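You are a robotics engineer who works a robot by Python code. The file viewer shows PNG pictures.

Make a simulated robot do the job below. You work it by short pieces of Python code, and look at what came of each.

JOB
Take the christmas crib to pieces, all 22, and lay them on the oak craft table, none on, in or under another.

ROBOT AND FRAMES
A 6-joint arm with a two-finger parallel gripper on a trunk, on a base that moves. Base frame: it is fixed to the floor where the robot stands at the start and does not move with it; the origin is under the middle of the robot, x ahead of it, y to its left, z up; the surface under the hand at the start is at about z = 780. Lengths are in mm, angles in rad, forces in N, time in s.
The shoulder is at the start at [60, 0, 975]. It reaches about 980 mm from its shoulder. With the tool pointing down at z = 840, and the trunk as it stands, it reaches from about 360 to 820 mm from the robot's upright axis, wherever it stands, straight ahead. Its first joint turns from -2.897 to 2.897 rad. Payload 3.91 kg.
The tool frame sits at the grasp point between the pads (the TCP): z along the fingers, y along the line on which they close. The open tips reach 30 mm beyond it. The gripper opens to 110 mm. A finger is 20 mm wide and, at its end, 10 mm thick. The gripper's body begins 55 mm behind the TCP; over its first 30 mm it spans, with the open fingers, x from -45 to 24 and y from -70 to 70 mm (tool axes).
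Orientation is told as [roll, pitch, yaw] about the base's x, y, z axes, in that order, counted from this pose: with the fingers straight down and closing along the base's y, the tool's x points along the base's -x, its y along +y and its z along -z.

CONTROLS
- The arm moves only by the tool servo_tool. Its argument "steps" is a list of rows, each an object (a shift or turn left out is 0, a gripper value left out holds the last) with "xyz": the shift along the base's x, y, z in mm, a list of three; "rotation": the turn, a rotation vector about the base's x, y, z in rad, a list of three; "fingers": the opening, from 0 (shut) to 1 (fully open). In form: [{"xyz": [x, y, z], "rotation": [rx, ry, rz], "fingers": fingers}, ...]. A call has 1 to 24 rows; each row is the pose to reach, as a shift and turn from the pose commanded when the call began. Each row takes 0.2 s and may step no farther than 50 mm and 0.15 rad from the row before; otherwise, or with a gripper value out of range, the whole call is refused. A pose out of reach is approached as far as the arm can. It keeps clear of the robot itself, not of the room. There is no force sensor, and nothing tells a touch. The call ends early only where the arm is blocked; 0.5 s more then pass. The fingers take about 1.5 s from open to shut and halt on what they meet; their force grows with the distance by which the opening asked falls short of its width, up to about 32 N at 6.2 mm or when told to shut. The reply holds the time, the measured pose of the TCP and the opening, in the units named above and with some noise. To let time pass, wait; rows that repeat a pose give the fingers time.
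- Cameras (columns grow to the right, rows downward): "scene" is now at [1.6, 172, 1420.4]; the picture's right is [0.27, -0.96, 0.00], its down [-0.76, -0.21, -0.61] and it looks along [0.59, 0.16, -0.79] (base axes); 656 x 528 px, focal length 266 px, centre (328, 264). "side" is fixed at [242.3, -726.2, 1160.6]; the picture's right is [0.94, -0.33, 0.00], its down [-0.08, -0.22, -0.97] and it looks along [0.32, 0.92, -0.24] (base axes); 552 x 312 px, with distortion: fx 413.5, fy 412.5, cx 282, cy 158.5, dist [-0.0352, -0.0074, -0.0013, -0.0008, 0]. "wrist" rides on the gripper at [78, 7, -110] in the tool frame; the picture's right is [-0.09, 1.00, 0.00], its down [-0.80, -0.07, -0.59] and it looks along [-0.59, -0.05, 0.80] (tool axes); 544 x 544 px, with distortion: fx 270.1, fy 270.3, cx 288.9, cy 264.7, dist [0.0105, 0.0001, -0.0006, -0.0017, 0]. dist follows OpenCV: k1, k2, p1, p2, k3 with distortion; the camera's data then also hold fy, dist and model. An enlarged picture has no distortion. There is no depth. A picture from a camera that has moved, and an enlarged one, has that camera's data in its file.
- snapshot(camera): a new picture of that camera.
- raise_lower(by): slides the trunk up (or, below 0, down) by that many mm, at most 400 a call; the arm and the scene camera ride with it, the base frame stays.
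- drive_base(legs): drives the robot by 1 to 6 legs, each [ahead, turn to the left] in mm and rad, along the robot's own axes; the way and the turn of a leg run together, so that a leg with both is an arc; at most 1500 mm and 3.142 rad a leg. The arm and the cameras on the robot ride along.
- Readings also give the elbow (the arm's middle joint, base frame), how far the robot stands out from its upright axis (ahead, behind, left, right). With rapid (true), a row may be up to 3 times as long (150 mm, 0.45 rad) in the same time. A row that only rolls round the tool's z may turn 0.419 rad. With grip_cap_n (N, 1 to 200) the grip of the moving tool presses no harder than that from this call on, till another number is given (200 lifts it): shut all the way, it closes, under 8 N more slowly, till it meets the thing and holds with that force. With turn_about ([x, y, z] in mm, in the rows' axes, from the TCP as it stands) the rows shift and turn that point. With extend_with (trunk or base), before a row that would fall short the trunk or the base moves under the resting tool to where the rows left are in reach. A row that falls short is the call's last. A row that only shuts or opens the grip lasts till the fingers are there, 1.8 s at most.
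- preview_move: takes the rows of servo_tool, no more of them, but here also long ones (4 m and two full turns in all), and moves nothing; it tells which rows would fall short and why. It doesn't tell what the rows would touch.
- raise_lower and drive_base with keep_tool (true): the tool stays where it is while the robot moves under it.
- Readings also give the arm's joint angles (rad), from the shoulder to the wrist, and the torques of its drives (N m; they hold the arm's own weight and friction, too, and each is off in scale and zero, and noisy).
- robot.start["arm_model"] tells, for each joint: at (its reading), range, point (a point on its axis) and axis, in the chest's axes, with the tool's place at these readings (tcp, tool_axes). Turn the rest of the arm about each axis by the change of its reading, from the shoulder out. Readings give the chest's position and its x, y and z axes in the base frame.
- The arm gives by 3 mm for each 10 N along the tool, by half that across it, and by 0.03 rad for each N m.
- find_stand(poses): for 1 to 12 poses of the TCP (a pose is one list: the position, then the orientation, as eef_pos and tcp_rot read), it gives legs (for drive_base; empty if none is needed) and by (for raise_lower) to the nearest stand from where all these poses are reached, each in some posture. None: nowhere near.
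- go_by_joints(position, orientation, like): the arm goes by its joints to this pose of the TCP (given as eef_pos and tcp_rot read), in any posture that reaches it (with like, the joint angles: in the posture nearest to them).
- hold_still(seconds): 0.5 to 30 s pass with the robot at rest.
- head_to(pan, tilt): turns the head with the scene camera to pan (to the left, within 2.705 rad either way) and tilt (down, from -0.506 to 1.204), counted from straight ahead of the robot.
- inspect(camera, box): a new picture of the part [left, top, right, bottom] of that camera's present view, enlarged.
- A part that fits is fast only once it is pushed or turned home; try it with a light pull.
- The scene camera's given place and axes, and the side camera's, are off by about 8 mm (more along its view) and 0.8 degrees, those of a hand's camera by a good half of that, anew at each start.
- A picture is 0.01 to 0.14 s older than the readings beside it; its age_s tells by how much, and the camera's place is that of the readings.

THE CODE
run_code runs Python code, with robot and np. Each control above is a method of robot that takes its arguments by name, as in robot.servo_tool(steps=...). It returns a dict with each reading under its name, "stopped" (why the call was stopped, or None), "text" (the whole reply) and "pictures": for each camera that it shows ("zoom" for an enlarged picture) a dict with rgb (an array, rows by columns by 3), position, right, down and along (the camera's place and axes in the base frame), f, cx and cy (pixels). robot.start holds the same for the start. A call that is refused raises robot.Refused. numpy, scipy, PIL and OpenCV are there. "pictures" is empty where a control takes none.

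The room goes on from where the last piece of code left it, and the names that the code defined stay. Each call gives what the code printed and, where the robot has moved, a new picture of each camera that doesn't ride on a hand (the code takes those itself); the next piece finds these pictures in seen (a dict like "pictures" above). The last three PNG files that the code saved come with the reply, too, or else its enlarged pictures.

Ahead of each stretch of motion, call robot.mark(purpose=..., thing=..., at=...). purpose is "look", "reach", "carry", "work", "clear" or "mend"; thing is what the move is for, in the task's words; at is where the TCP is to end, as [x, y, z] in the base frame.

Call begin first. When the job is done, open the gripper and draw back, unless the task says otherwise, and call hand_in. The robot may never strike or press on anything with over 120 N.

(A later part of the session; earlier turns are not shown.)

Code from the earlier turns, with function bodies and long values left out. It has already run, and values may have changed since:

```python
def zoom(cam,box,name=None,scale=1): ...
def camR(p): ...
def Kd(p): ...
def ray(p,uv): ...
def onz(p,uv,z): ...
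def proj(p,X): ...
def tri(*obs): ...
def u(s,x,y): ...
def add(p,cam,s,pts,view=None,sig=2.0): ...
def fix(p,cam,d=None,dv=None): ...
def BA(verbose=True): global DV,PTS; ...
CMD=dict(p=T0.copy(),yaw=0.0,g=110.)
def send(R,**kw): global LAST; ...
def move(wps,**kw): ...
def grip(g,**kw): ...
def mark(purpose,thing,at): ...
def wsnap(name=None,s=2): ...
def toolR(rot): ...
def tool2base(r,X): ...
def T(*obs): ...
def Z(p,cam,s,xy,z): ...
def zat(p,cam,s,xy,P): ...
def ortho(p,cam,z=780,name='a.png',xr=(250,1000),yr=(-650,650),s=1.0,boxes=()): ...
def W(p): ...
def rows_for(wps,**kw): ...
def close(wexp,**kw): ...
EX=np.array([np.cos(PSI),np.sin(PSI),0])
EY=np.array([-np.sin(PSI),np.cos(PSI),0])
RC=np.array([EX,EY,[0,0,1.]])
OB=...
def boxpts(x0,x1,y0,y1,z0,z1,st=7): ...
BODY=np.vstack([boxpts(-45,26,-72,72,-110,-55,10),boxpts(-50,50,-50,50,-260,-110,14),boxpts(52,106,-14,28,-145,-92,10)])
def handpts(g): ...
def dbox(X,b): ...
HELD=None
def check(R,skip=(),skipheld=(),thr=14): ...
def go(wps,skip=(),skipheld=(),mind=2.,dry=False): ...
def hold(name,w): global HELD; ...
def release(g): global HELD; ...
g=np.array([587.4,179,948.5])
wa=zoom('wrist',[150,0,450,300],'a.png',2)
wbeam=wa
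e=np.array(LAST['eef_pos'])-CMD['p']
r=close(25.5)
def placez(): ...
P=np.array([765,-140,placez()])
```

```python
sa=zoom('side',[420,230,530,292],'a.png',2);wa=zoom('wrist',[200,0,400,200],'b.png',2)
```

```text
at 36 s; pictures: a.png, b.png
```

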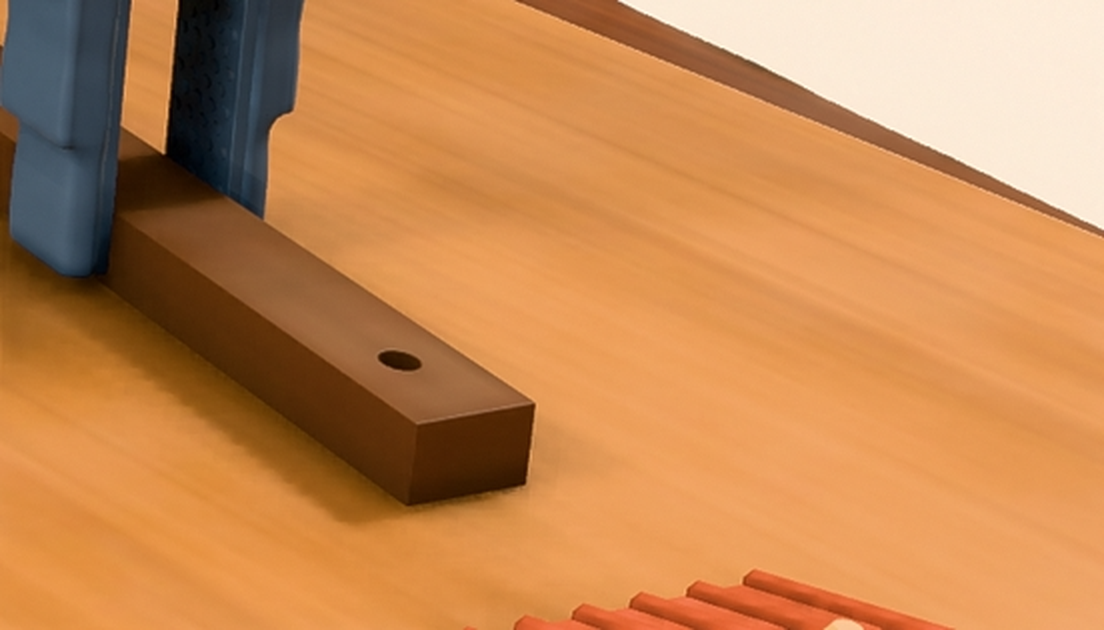

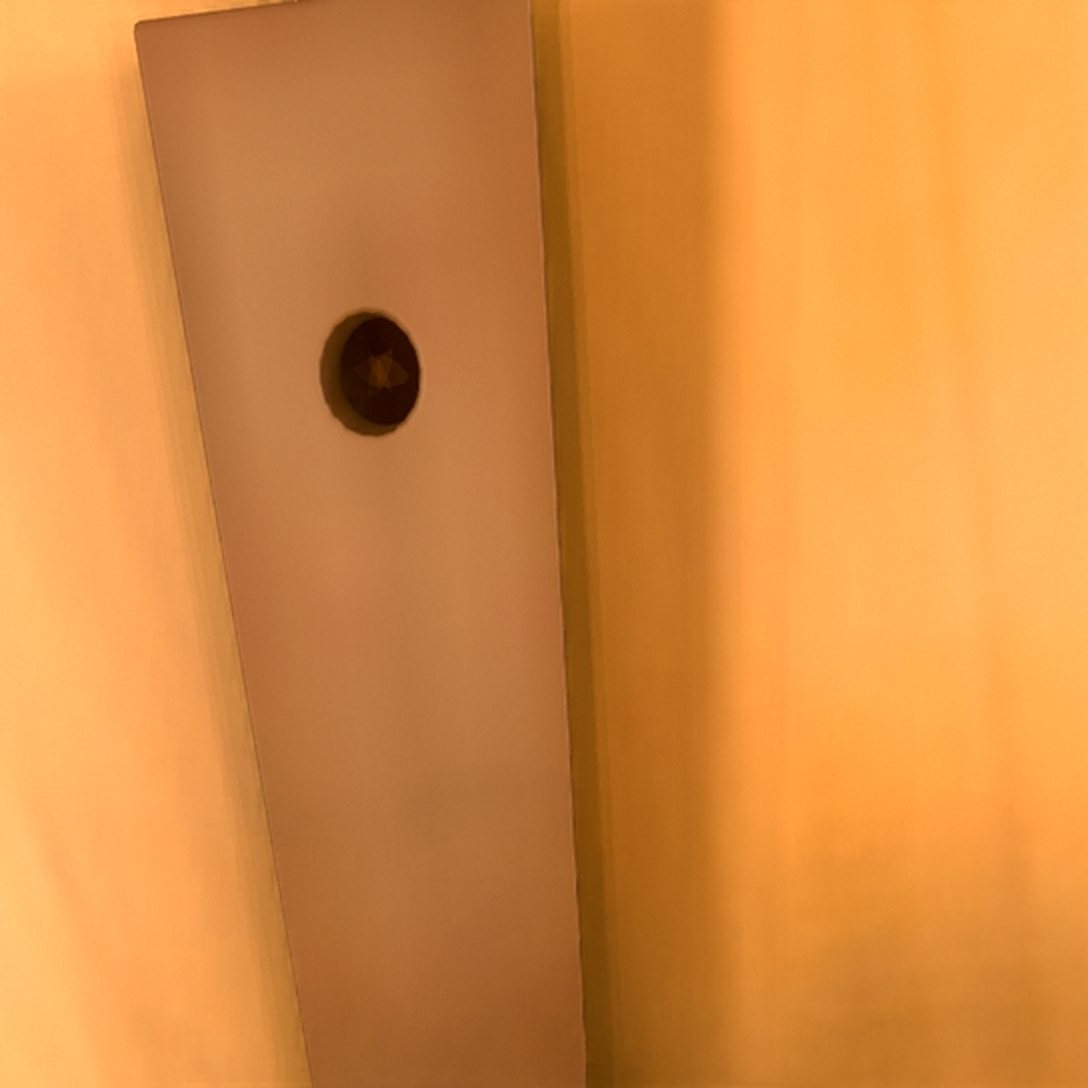

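```python
X,e=T((sa,'side',2,(535,404)),(wa,'wrist',2,(135,23)));print(X,e,zat(sa,'side',2,(526,484),X))
X,e=T((sa,'side',2,(399,360)),(wa,'wrist',2,(370,372)));print(X,e)
print(wa['position'],LAST['eef_pos'],tool2base(LAST,[78,7,-110]))
```

```text
[ 773.6 -234.7  793.8] [0.7, 0.7] (np.float64(777.6), np.float64(0.7))
[ 761.8 -214.2  794.1] [0.7, 0.7]
[ 754.7 -217.3  924.5] [764.4, -139.1, 811.8] [ 753.1 -216.6  921.8]
at 36 s; pictures: none, as the robot has not moved
```

```python
def placez(): return 779.3+HELD['h']-0.7
mark('clear','beam',[765,-140,880])
release(44)
g=np.array([684.5,11.5,939.5])
mark('reach','palm crown',g)
go([dict(p=[765,-140,870]),dict(p=[765,-140,1000],r=55,g=102),dict(p=[g[0],g[1],1000],r=15),dict(p=[g[0],g[1],983],v=100)],skip=['beam'])
wa=zoom('wrist',[170,90,400,320],'a.png',2)
print(wa['position']-CMD['p'],wbeam['position']-np.array([587.4,179,980.5]))
```

```text
t 36.9 rows 1 cmd [ 765.  -140.   813.1] err [-0.1  1.2 -2.1] rot [-1. -2. -2.] grip 43.7 tq [-0.53, -27.46, 0.29, -7.83, -0.04, 0.06, 0.06] chest 975.2
near: {'crown': 13.8} stretch 744
t 39.6 rows 11 cmd [684.5  11.5 983. ] err [ 0.5  0.2 -1.5] rot [-4. -1. -2.] grip 101.5 tq [0.23, -21.98, 0.1, -8.25, 0.12, 0.13, -0.05] chest 975.3
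[-10.2 -78.4 109.2] [-12.3 -77.3 110.9]
at 40 s; pictures: scene, side, a.png
```

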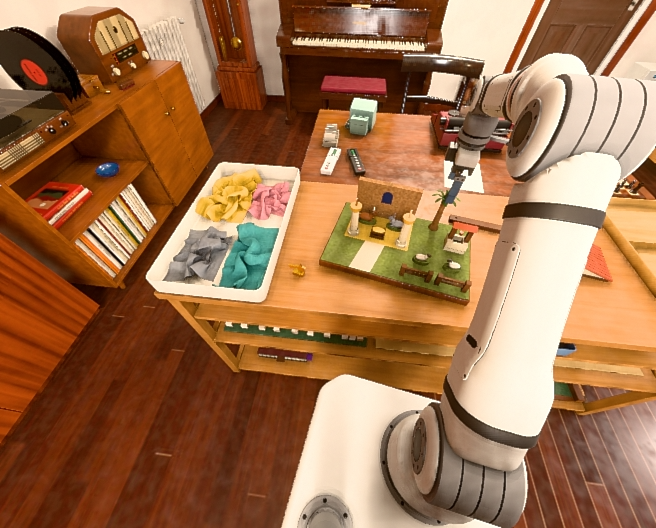

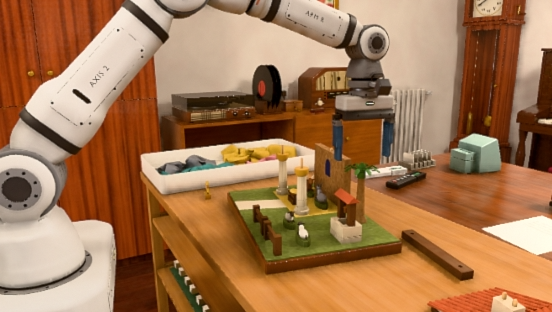

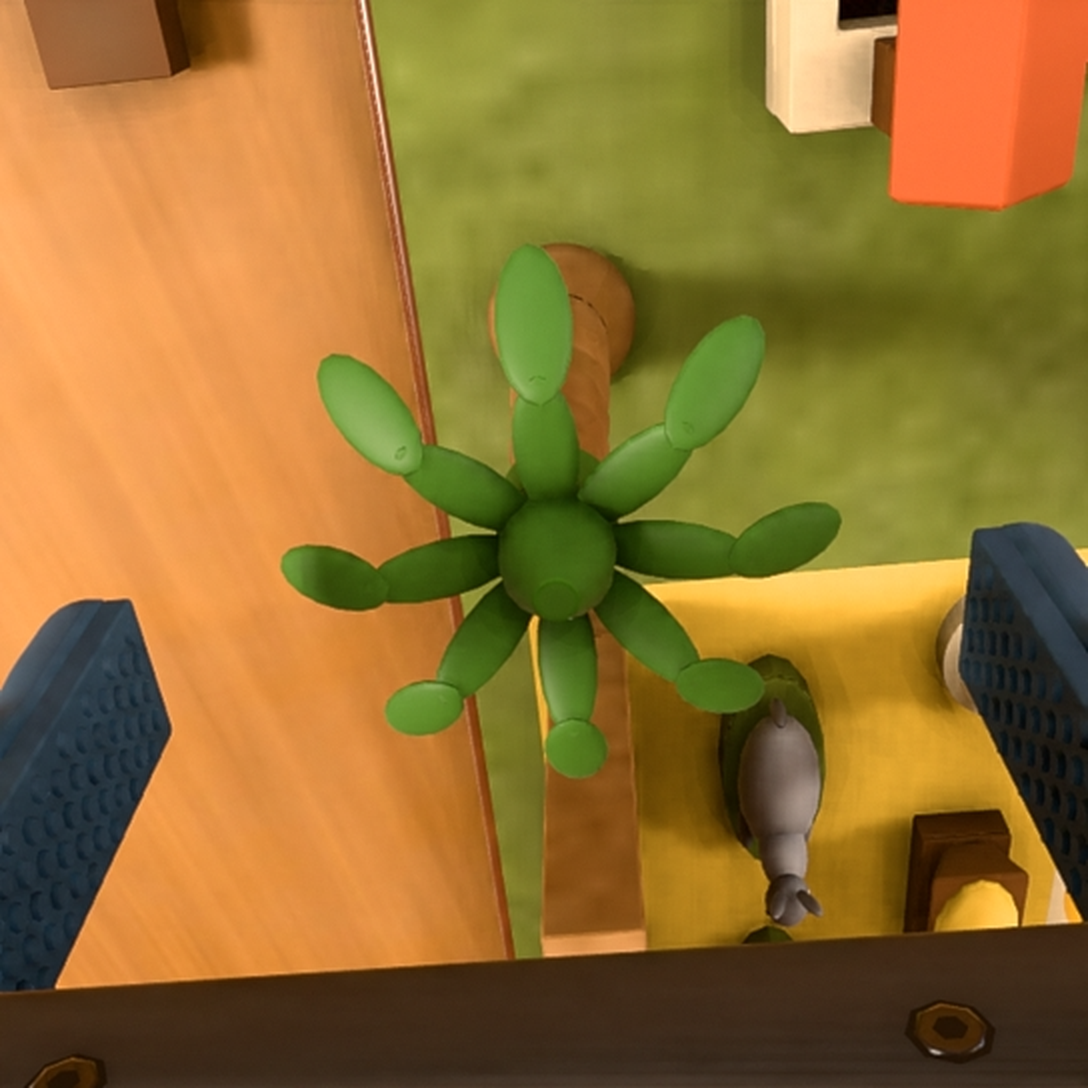

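```python
print(Z(wa,'wrist',2,(556,599),940.4),Z(wa,'wrist',2,(281,567),921),Z(wa,'wrist',2,(841,521),921))
wcrown=wa
g=np.array([684.3,11.5,940.0])
go([dict(p=g,v=100)],skip=['crown','trunk'])
r=grip(0,grip_cap_n=20)
wa=zoom('wrist',[150,130,430,330],'b.png',1.6);sa=zoom('side',[320,140,410,200],'a.png',2)
```

```text
[685.8  10.2 940.4] [726.3   8.7 921. ] [645.4  13.3 921. ]
near: {} stretch 658
t 40.7 rows 4 cmd [684.3  11.5 940. ] err [ 1.1 -0.7 -1. ] rot [-2. -1. -2.] grip 101.5 tq [-0.01, -22.33, 0.0, -7.95, 0.06, 0.11, -0.02] chest 975.3
t 42.2 rows 1 cmd [684.3  11.5 940. ] err [ 1.  -0.3 -0.7] rot [-2. -1. -2.] grip 79.5 tq [-0.25, -21.32, 0.15, -7.85, 0.0, 0.12, 0.04] chest 975.3
at 42 s; pictures: scene, side, b.png, a.png
```

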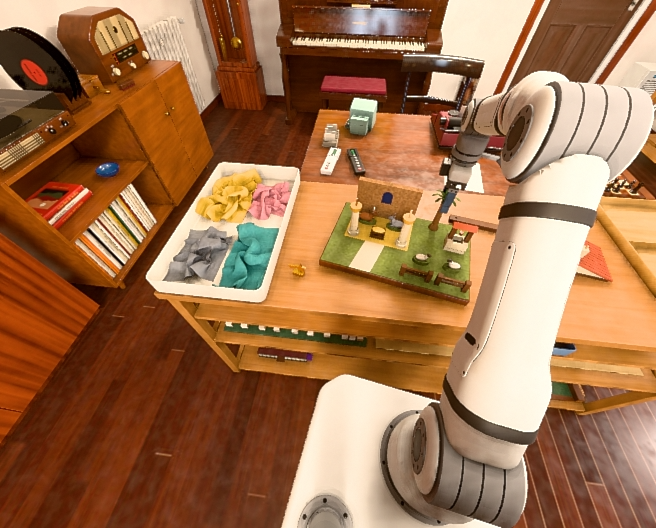

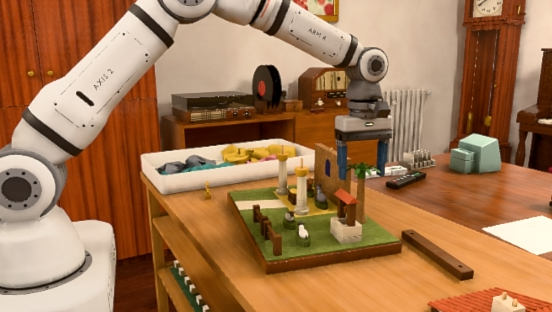

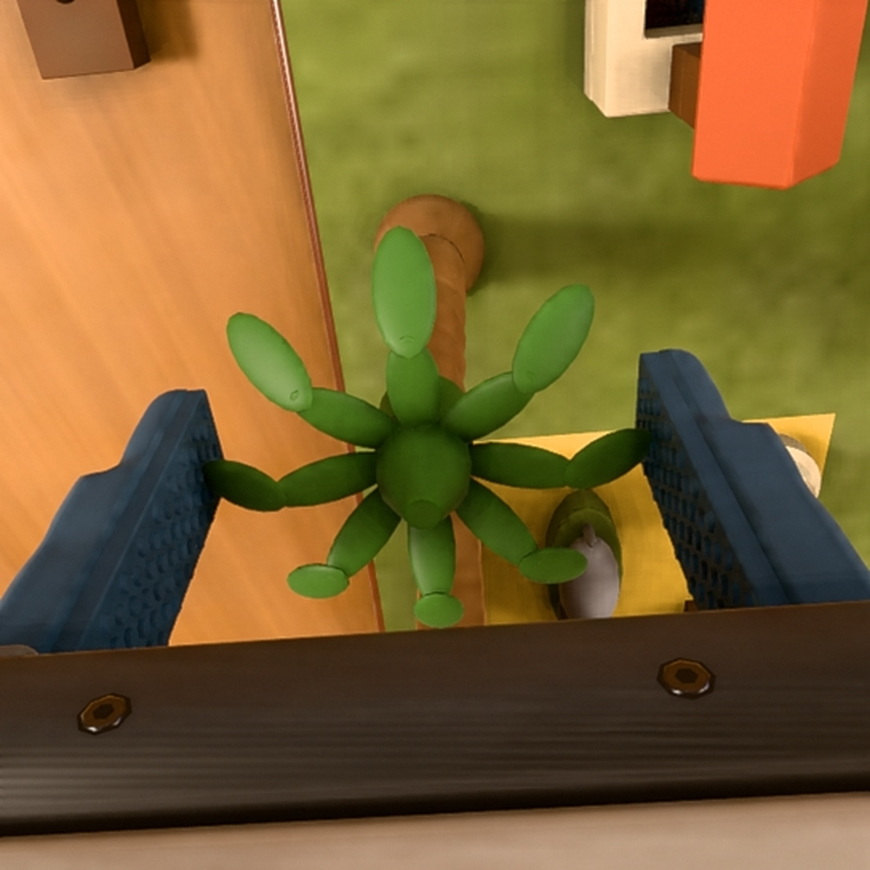

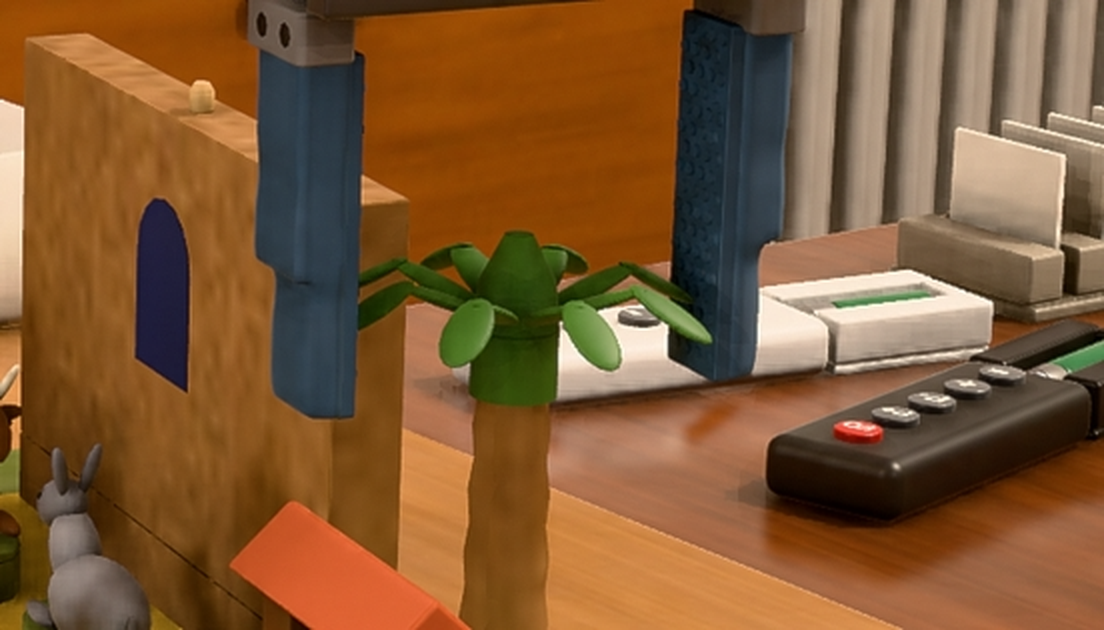

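```python
hold('crown',80)
mark('work','pull the palm crown off the trunk',g+[0,0,30])
move([dict(p=CMD['p']+[0,0,30],v=40)])
sa=zoom('side',[320,135,410,195],'a.png',2)
```

```text
t 43.6 rows 5 cmd [684.3  11.5 970. ] err [ 0.6  0.  -0.4] rot [-2. -1. -2.] grip 79.5 tq [-0.04, -21.59, 0.05, -8.27, 0.07, 0.01, 0.01] chest 975.2
at 44 s; pictures: scene, side, a.png
```

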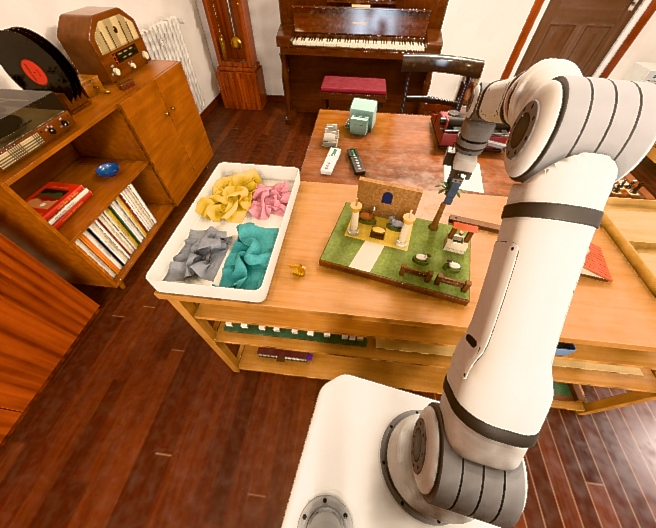

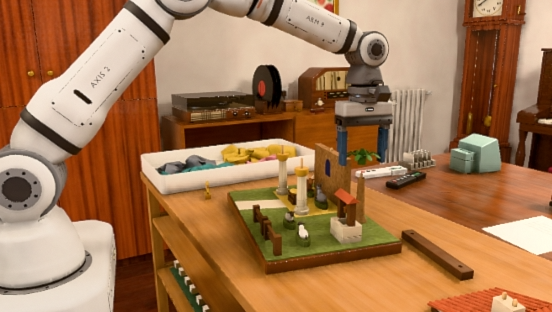

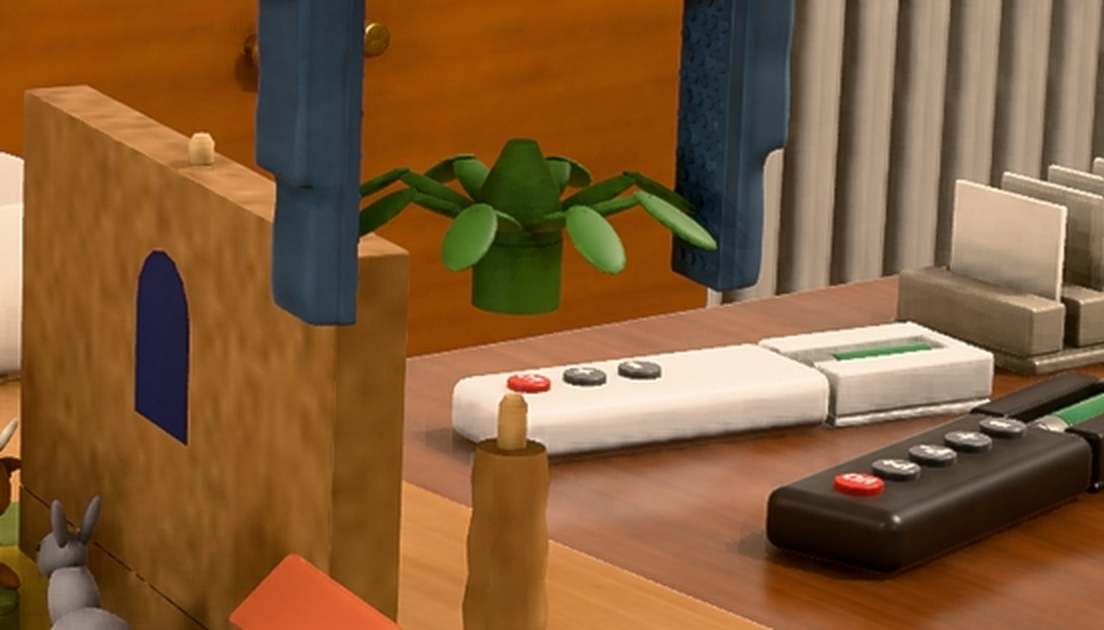

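```python
P=np.array([540,-390,placez()])
mark('carry','palm crown',P)
go([dict(p=[P[0],P[1],965],r=110),dict(p=P+[0,0,14]),dict(p=P,v=35)],skipheld=['trunk'])
_=zoom('wrist',[150,130,430,330],'b.png',1.4)
mark('clear','palm crown',P+[0,0,60])
release(100)
g=np.array([685.0,11.2,897.])
mark('reach','palm trunk',g)
go([dict(p=P+[0,0,45]),dict(p=[P[0],P[1],975],r=100,g=38),dict(p=[g[0],g[1],975],r=25),dict(p=g,v=130)],skip=['crown'])
r=close(17,grip_cap_n=200)
if 12<r['grip_width']<19:
    hold('trunk',17)
    mark('work','pull the palm trunk off its peg',g+[0,0,30])
    move([dict(p=CMD['p']+[0,0,30],v=40)])
sa=zoom('side',[310,165,430,232],'a.png',2)
```

```text
near: {} stretch 652
t 47.7 rows 18 cmd [ 540.  -390.   812.4] err [-1.5  1.6  0.9] rot [-2. -1. -2.] grip 79.5 tq [-0.38, -22.54, 0.14, -6.82, -0.05, -0.08, 0.04] chest 975.3
t 48.4 rows 1 cmd [ 540.  -390.   812.4] err [-1.1  0.7 -0.5] rot [-2. -1. -2.] grip 100.3 tq [-0.06, -23.49, 0.27, -6.92, -0.01, 0.01, 0.01] chest 975.2
near: {'trunk': 5.5} stretch 652
t 52.6 rows 19 cmd [685.   11.2 897. ] err [-0.5  0.8  0.7] rot [ 5.  5. -4.] grip 37.8 tq [0.33, -22.94, 0.26, -7.92, -0.02, -0.01, 0.0] chest 975.3
t 53.6 rows 1 cmd [685.   11.2 897. ] err [1.1 1.3 0.9] rot [ 3.  5. -4.] grip 15.8 tq [-0.32, -22.91, 0.23, -7.39, -0.01, 0.03, 0.01] chest 975.2
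t 54.9 rows 5 cmd [685.   11.2 927. ] err [ 0.1  2.6 -1. ] rot [ 3.  5. -4.] grip 15.8 tq [-0.27, -21.62, 0.08, -7.89, -0.07, 0.1, 0.07] chest 975.2
at 55 s; pictures: scene, side, b.png, a.png
```

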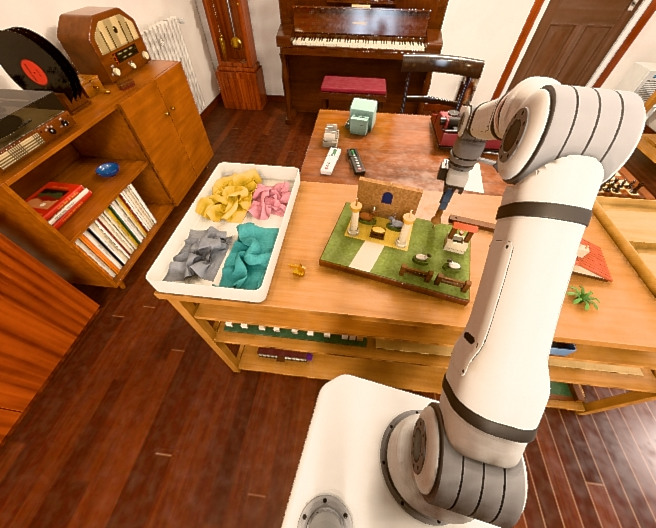

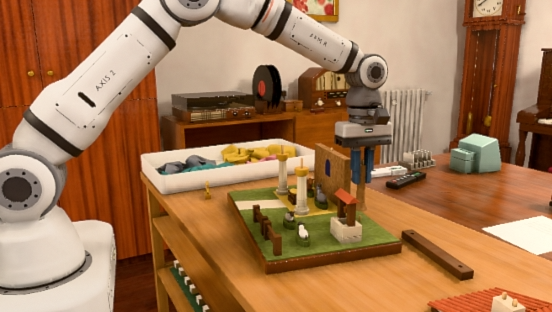

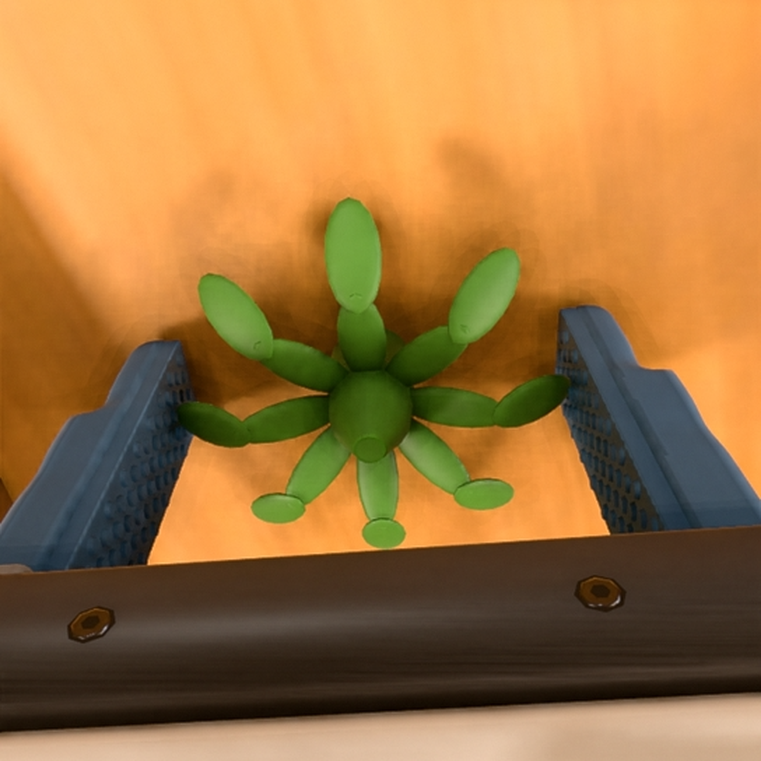

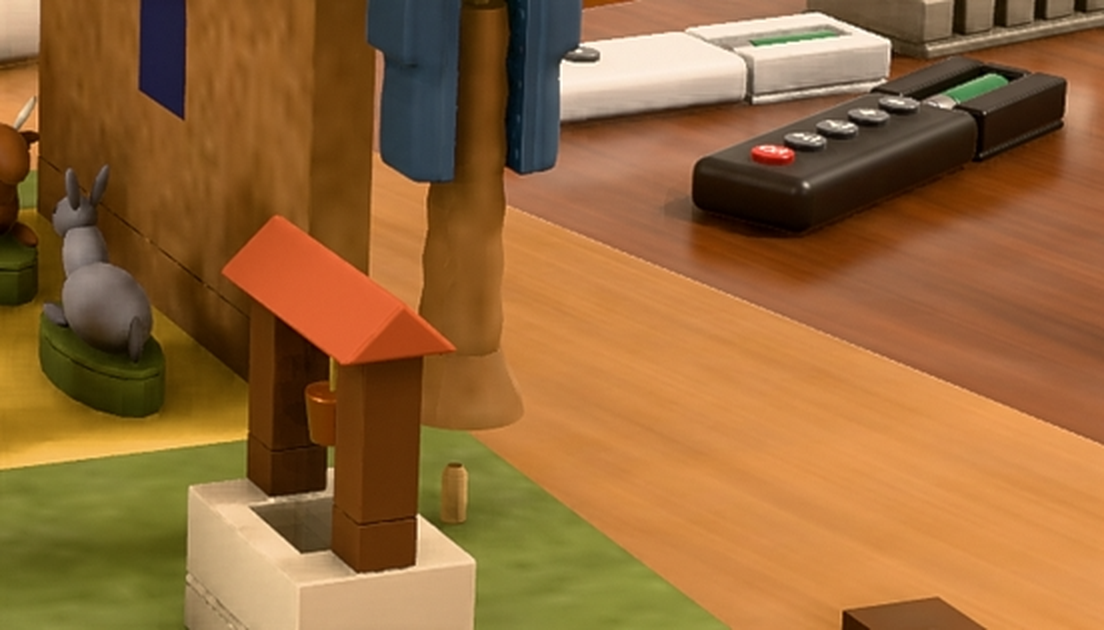

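```python
P=np.array([772,15,placez()])
mark('carry','palm trunk',P)
go([dict(p=[P[0],P[1],930],r=30),dict(p=P+[0,0,14]),dict(p=P,v=35)],skipheld=['plate'])
_=zoom('side',[330,170,450,250],'b.png',1.6)
mark('clear','palm trunk',P+[0,0,70])
release(40)
g=np.array([693.3,173.4,925.])
mark('reach','back wall',g)
go([dict(p=[P[0],P[1],940]),dict(p=[P[0]-8,P[1],992],r=35),dict(p=[g[0],g[1],992],r=22),dict(p=g,v=130)],skip=['trunk'])
r=close(17)
if 13<r['grip_width']<19:
    hold('wall',17)
    mark('work','pull the back wall off its pegs',g+[0,0,30])
    move([dict(p=CMD['p']+[0,0,30],v=35)])
sa=zoom('side',[280,135,440,245],'a.png',2)
```

```text
near: {} stretch 725
t 56.8 rows 8 cmd [772.   15.  869.5] err [0.  1.6 0.4] rot [-1.  0. -3.] grip 15.8 tq [-0.27, -25.16, 0.03, -7.18, -0.03, 0.18, 0.01] chest 975.3
t 57.6 rows 1 cmd [772.   15.  869.5] err [ 0.   1.6 -0.1] rot [-3.  0. -3.] grip 39.7 tq [-0.17, -26.09, 0.33, -8.18, -0.02, 0.13, 0.05] chest 975.2
near: {'wall': 11.2} stretch 735
t 60.5 rows 12 cmd [693.3 173.4 925. ] err [ 0.5 -0.1 -0.5] rot [-3.  0. -3.] grip 39.7 tq [0.1, -24.2, 0.06, -7.68, 0.01, 0.0, 0.03] chest 975.3
t 61.4 rows 1 cmd [693.3 173.4 925. ] err [ 0.1 -0.9  0.1] rot [-3.  0. -3.] grip 17.6 tq [-0.11, -23.5, 0.11, -8.14, -0.02, 0.05, 0.04] chest 975.2
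t 62.8 rows 5 cmd [693.3 173.4 955. ] err [ 0.7  0.8 -0.9] rot [-3.  0. -3.] grip 17.4 tq [-0.14, -24.17, 0.35, -8.71, -0.04, 0.12, 0.02] chest 975.2
at 63 s; pictures: scene, side, b.png, a.png
```

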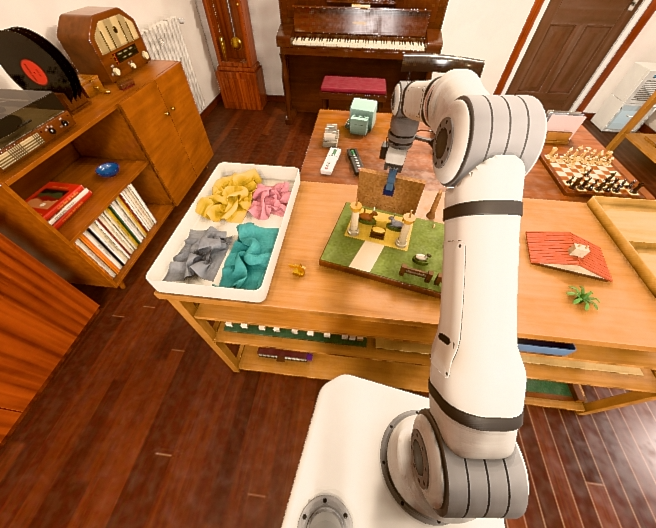

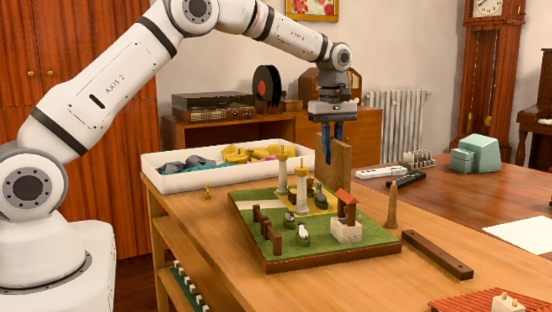

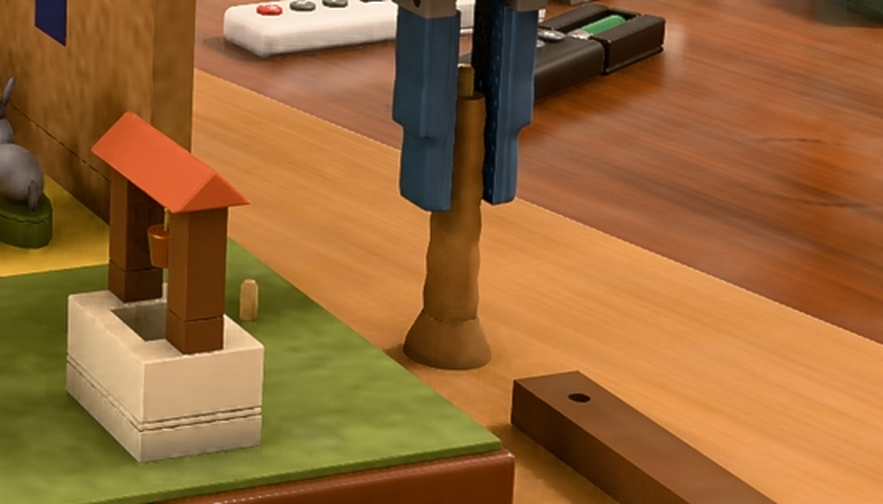

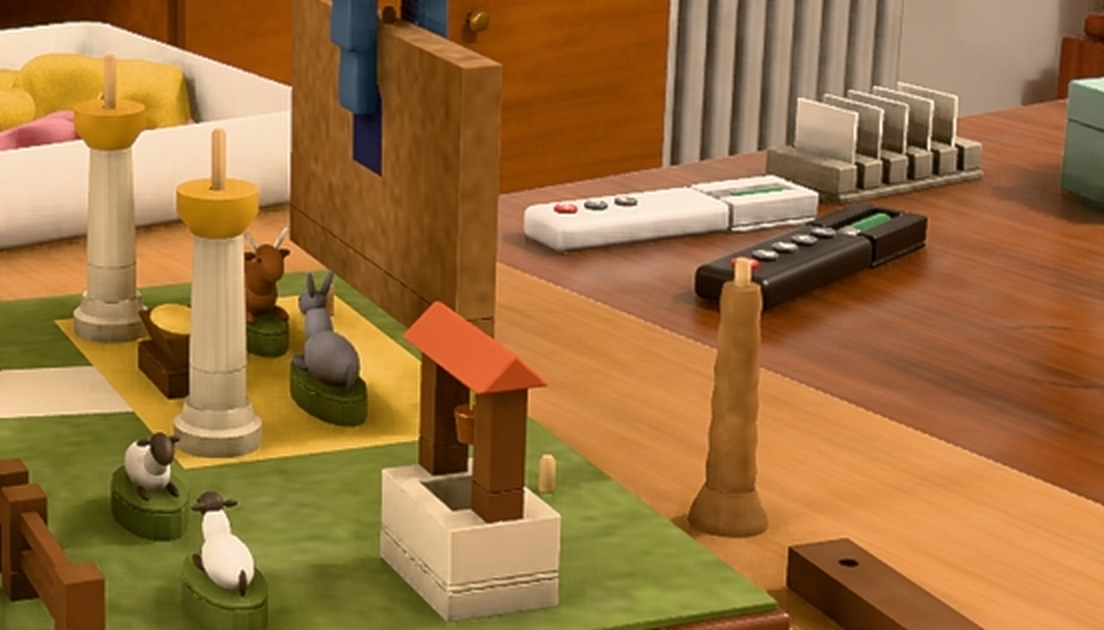

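```python
OB['pegs_w1']=[696.5,235,807,823,3,3];OB['pegs_w2']=[690,112,807,823,3,3];OB['peg_p']=[685,11,807,823,3,3]
P=np.array([768,172,placez()])
mark('carry','back wall',P)
go([dict(p=[P[0],P[1],955],r=28),dict(p=P+[0,0,14]),dict(p=P,v=35)],skipheld=['plate'])
_=zoom('side',[310,150,430,230],'b.png',1.6)
mark('clear','back wall',P+[0,0,60])
release(40)
g=np.array([591.6,253.6,929.5])
mark('reach','left capital',g)
go([dict(p=[P[0],P[1],975],r=24),dict(p=[g[0],g[1],1000],r=26,g=52),dict(p=g,v=130)],skip=['wall'])
r=close(32)
if 28<r['grip_width']<35:
    hold('capL',32)
    mark('work','slide the left capital off its peg',g+[0,0,54])
    move([dict(p=CMD['p']+[0,0,54],v=55)])
sa=zoom('side',[250,120,390,215],'a.png',2)
```

```text
near: {'held/pegs_w1': 13.9, 'held/pegs_w2': 13.9} stretch 744
t 64.6 rows 7 cmd [768.  172.  896.7] err [-0.6 -1.   0.5] rot [-5.  2. -3.] grip 17.4 tq [-0.37, -26.35, 0.4, -7.43, 0.18, 0.16, -0.01] chest 975.3
t 65.3 rows 1 cmd [768.  172.  896.7] err [-0.2 -0.9  0.2] rot [ 2.  4. -4.] grip 40.4 tq [-0.28, -27.15, 0.06, -8.29, 0.02, 0.09, 0.02] chest 975.2
near: {'capL': 10.0} stretch 752
t 67.9 rows 11 cmd [591.6 253.6 929.5] err [-1.   0.4  1.1] rot [ 2.  4. -4.] grip 51.5 tq [-0.25, -20.33, -0.03, -7.91, 0.06, 0.06, -0.01] chest 975.3
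t 68.6 rows 1 cmd [591.6 253.6 929.5] err [-0.5  0.5  0.8] rot [ 2.  4. -4.] grip 31.8 tq [0.03, -19.86, 0.31, -7.85, -0.02, 0.06, 0.01] chest 975.3
t 70.2 rows 6 cmd [591.6 253.6 983.5] err [ 0.4  0.4 -0.4] rot [ 2.  4. -4.] grip 31.8 tq [-0.63, -19.74, 0.16, -7.86, 0.03, 0.1, 0.07] chest 975.2
at 70 s; pictures: scene, side, b.png, a.png
```

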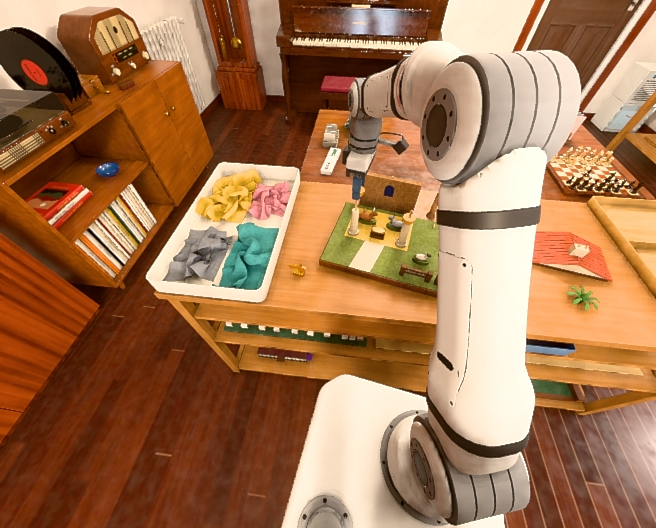

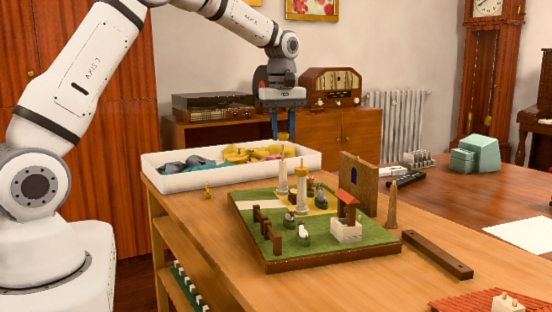

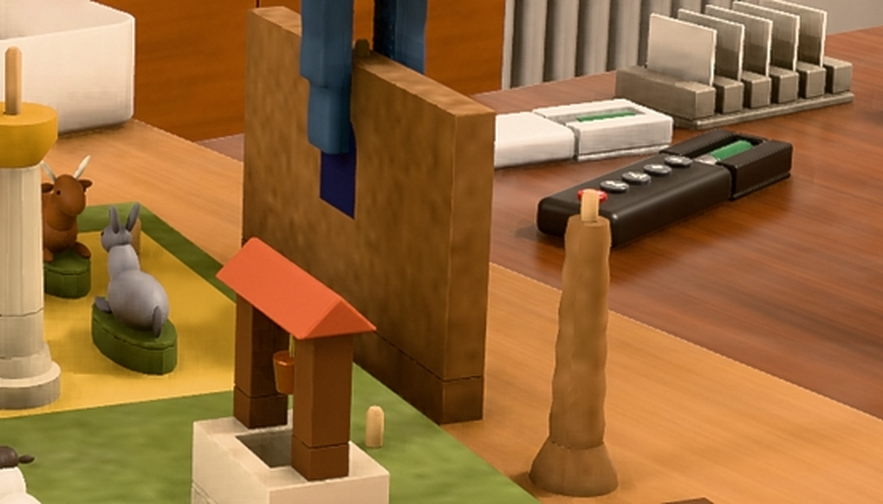

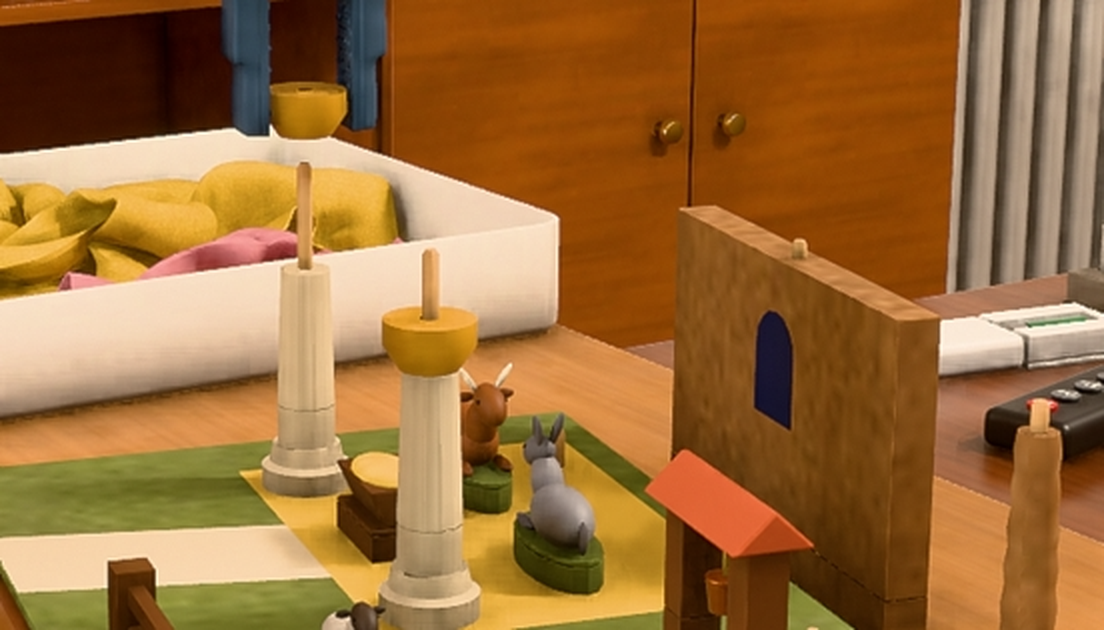

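```python
P=np.array([585,395,placez()])
mark('carry','left capital',P)
go([dict(p=[P[0],P[1],985],r=70),dict(p=P+[0,0,14]),dict(p=P,v=35)],skipheld=['pegL'])
_=zoom('wrist',[200,150,380,330],'b.png',1.2)
mark('clear','left capital',P+[0,0,60])
release(48)
g=np.array([591.6,253.6,898.])
mark('reach','left column shaft',g)
# the open fingers pass the thin peg on either side
go([dict(p=[P[0],P[1],945],r=60,g=42),dict(p=[g[0],g[1]+40,945]),dict(p=[g[0],g[1],945],r=28),dict(p=g,v=130)],skip=['capL'])
r=close(22)
if 17<r['grip_width']<24:
    OB['shaftL'][3]=939;del OB['pegL']
    hold('shaftL',21)
    mark('work','pull the left shaft off its foot',g+[0,0,30])
    move([dict(p=CMD['p']+[0,0,30],v=40)])
sa=zoom('side',[240,145,350,215],'a.png',2)
```

```text
near: {} stretch 677
t 73.0 rows 12 cmd [585.  395.  813.9] err [-0.3 -0.5 -1.4] rot [ 2.  4. -4.] grip 31.8 tq [-0.19, -25.59, 0.2, -7.38, -0.01, -0.04, -0.01] chest 975.2
t 73.5 rows 1 cmd [585.  395.  813.9] err [-0.2 -0.4 -1.7] rot [ 2.  4. -4.] grip 47.7 tq [-0.13, -24.64, 0.27, -7.37, 0.03, 0.08, -0.01] chest 975.2
near: {'shaftL': 8.6} stretch 670
t 76.0 rows 10 cmd [591.6 253.6 898. ] err [ 0.3 -0.3 -0.6] rot [-2.  1. -2.] grip 41.9 tq [-0.16, -20.81, 0.32, -7.59, -0.06, 0.14, 0.05] chest 975.3
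t 76.9 rows 1 cmd [591.6 253.6 898. ] err [ 0.8 -0.1 -0.1] rot [-2.  1. -2.] grip 20.0 tq [-0.1, -20.75, -0.01, -6.44, -0.02, 0.01, -0.01] chest 975.3
t 78.3 rows 5 cmd [591.6 253.6 928. ] err [-0.9  0.7 -1.1] rot [-2.  1. -2.] grip 20.0 tq [-0.22, -20.95, 0.22, -7.83, 0.04, 0.14, 0.02] chest 975.2
at 78 s; pictures: scene, side, b.png, a.png
```

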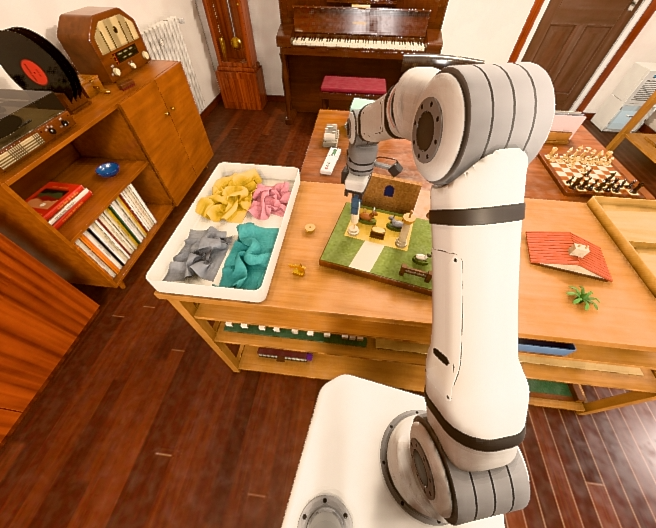

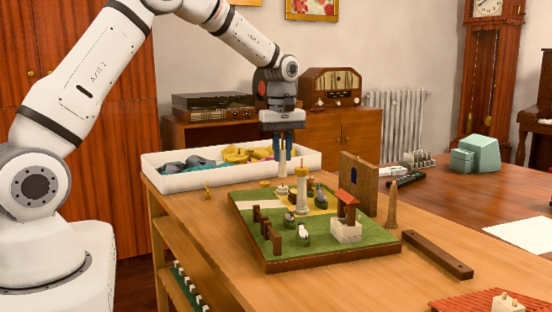

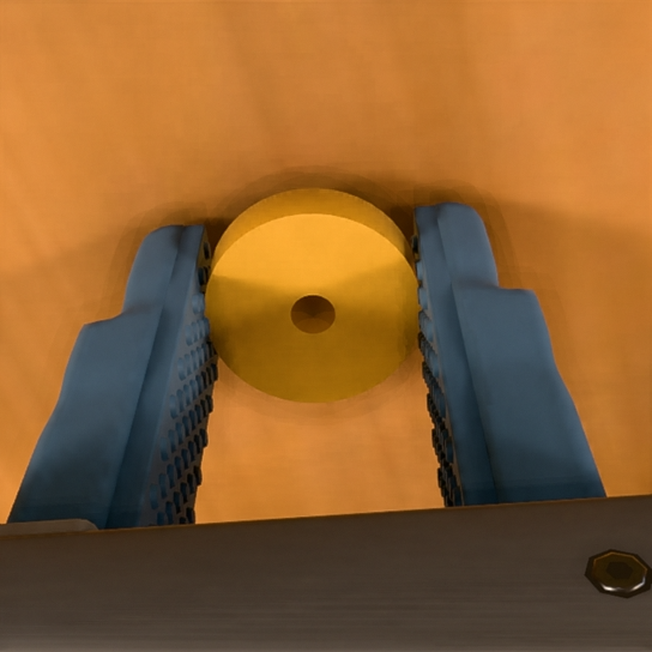

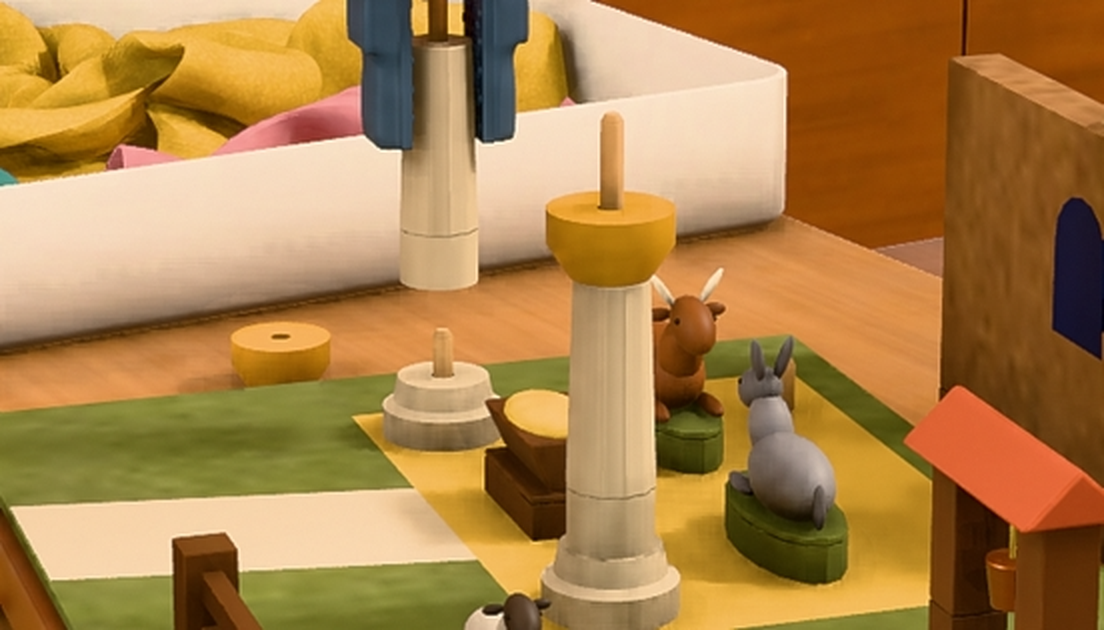

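```python
P=np.array([675,390,placez()])
mark('carry','left column shaft',P)
go([dict(p=[P[0],P[1],930],r=50),dict(p=P+[0,0,14]),dict(p=P,v=35)],skipheld=['plL'])
_=zoom('scene',[290,170,370,240],'b.png',1.2)
mark('clear','left column shaft',P+[0,0,80])
release(44)
g=np.array([583.7,104.1,929.5])
mark('reach','right capital',g)
go([dict(p=[P[0],P[1],925]),dict(p=[P[0]-6,P[1]-12,950],r=12),dict(p=[g[0]+10,g[1]+70,997],r=40,g=52),dict(p=[g[0],g[1],997],r=26),dict(p=g,v=130)])
r=close(32)
if 28<r['grip_width']<35:
    hold('capR',32)
    mark('work','slide the right capital off its peg',g+[0,0,54])
    move([dict(p=CMD['p']+[0,0,54],v=55)])
sa=zoom('side',[250,120,390,215],'a.png',2)
```

```text
near: {} stretch 737
t 80.6 rows 10 cmd [675.  390.  853.5] err [ 1.2  1.5 -1.3] rot [-2.  1. -2.] grip 20.0 tq [0.16, -27.41, 0.5, -8.28, -0.08, 0.09, -0.04] chest 975.3
t 81.3 rows 1 cmd [675.  390.  853.5] err [-0.9  1.4 -1.1] rot [-2.  1. -2.] grip 44.0 tq [-0.4, -27.25, 0.37, -8.03, -0.01, 0.02, 0.06] chest 975.2
near: {'shaftL': 8.2, 'capR': 10.0, 'shaftR': 13.9} stretch 743
t 84.6 rows 14 cmd [583.7 104.1 929.5] err [-0.7 -0.5  1. ] rot [-2.  1. -2.] grip 51.7 tq [-0.42, -18.53, 0.01, -7.03, -0.02, 0.01, 0.04] chest 975.3
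t 85.3 rows 1 cmd [583.7 104.1 929.5] err [-0.4 -0.4  0.6] rot [-2.  1. -2.] grip 32.1 tq [-0.22, -18.19, 0.44, -7.16, 0.01, 0.0, 0.02] chest 975.3
t 87.0 rows 6 cmd [583.7 104.1 983.5] err [-0.9  0.5  1.2] rot [-2.  1. -2.] grip 32.1 tq [-0.33, -17.79, 0.09, -7.84, 0.01, 0.16, 0.06] chest 975.2
at 87 s; pictures: scene, side, b.png, a.png
```

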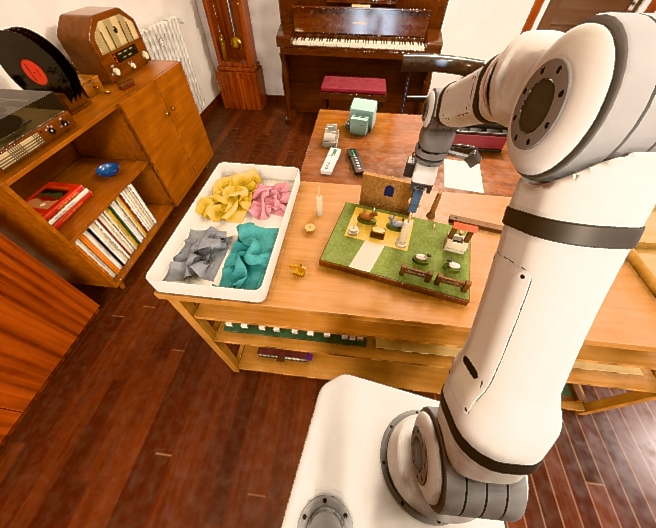

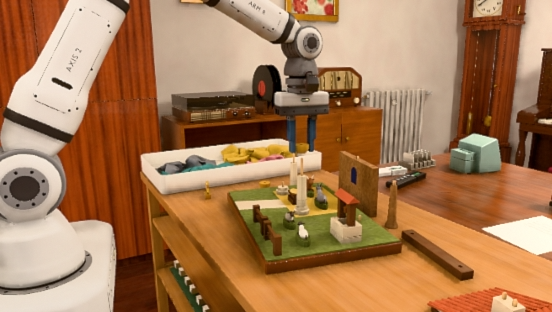

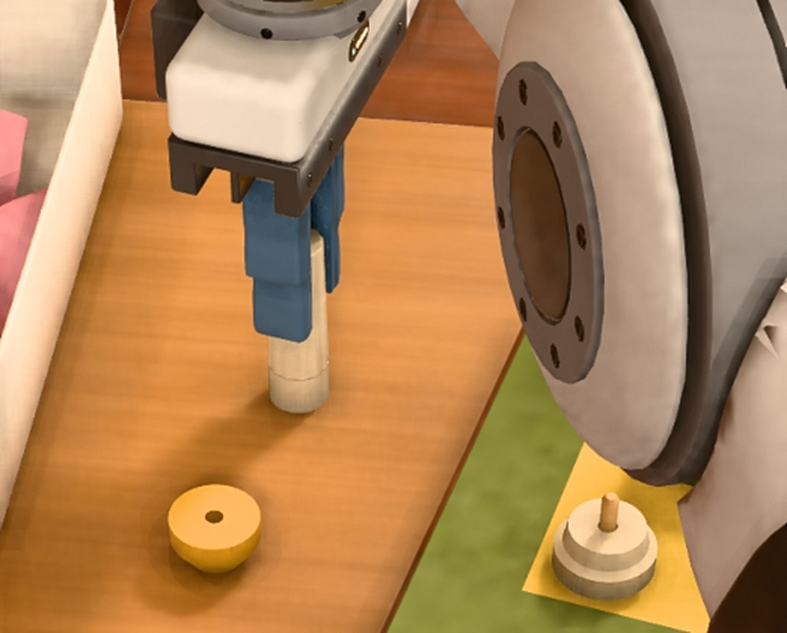

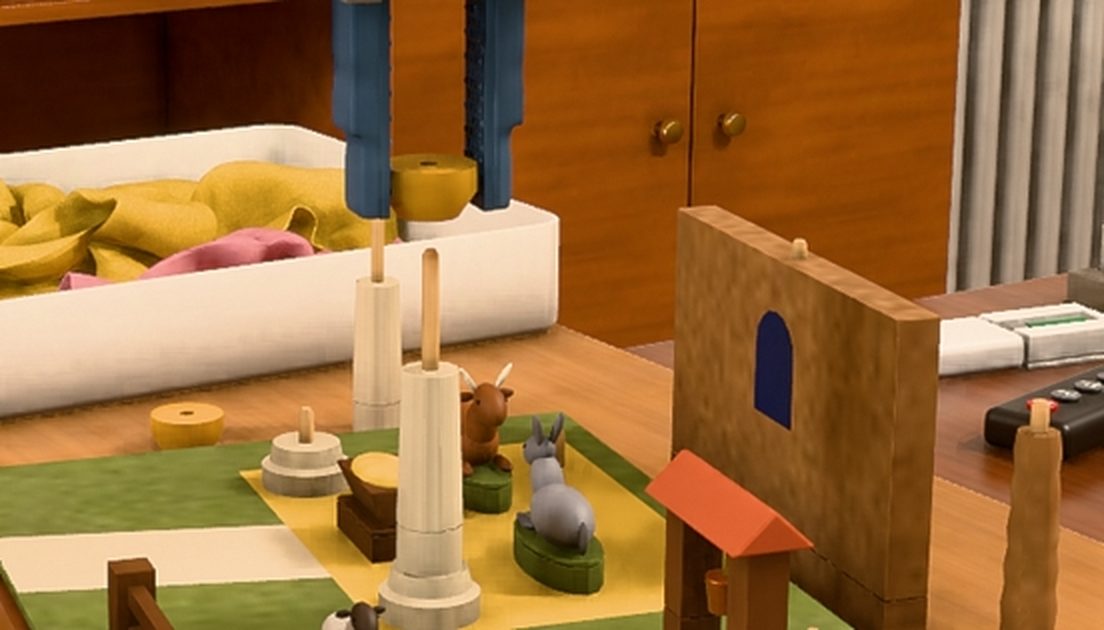

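```python
P=np.array([580,-268,placez()])
mark('carry','right capital',P)
go([dict(p=[P[0],P[1],985],r=100),dict(p=P+[0,0,14]),dict(p=P,v=35)],skipheld=['pegR'])
s2=zoom('scene',[335,195,435,265],'b.png',1.8)
mark('clear','right capital',P+[0,0,60])
release(48)
g=np.array([616.6,-51.0,909.])
mark('reach','roof of the well',g)
go([dict(p=[P[0],P[1],962],r=90),dict(p=[g[0],g[1],962],r=22),dict(p=g,v=130)],skip=['capR'])
wwell=zoom('wrist',[150,60,430,330],'c.png',1.8)
r=close(29)
if 24<r['grip_width']<31:
    hold('wroof',29)
    mark('work','pull the roof off the well',g+[0,0,24])
    move([dict(p=CMD['p']+[0,0,24],v=40)])
sa=zoom('side',[300,170,410,245],'a.png',2)
```

```text
near: {} stretch 605
t 90.9 rows 17 cmd [ 580.  -268.   813.7] err [-0.3  0.1  0.4] rot [-2.  1. -2.] grip 32.1 tq [-0.32, -22.32, 0.21, -6.3, -0.04, 0.0, 0.03] chest 975.2
t 91.6 rows 1 cmd [ 580.  -268.   813.7] err [-0.2  0.1  0.2] rot [-2.  1. -2.] grip 47.9 tq [-0.11, -22.19, 0.05, -6.83, -0.03, -0.01, 0.02] chest 975.2
near: {'wroof': 9.3} stretch 603
t 94.8 rows 13 cmd [616.6 -51.  909. ] err [-0.3  1.2 -0.3] rot [-2.  1. -2.] grip 47.9 tq [0.01, -19.76, 0.09, -7.12, 0.07, 0.02, 0.01] chest 975.3
t 95.5 rows 1 cmd [616.6 -51.  909. ] err [ 0.   1.1 -0.1] rot [-2.  1. -2.] grip 26.3 tq [-0.16, -19.77, 0.11, -7.81, -0.02, -0.03, 0.03] chest 975.2
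t 96.7 rows 4 cmd [616.6 -51.  933. ] err [ 0.6  0.6 -0.1] rot [-2.  1. -2.] grip 26.3 tq [-0.45, -19.46, 0.44, -7.87, 0.01, 0.12, 0.03] chest 975.2
at 97 s; pictures: scene, side, b.png, c.png, a.png
```

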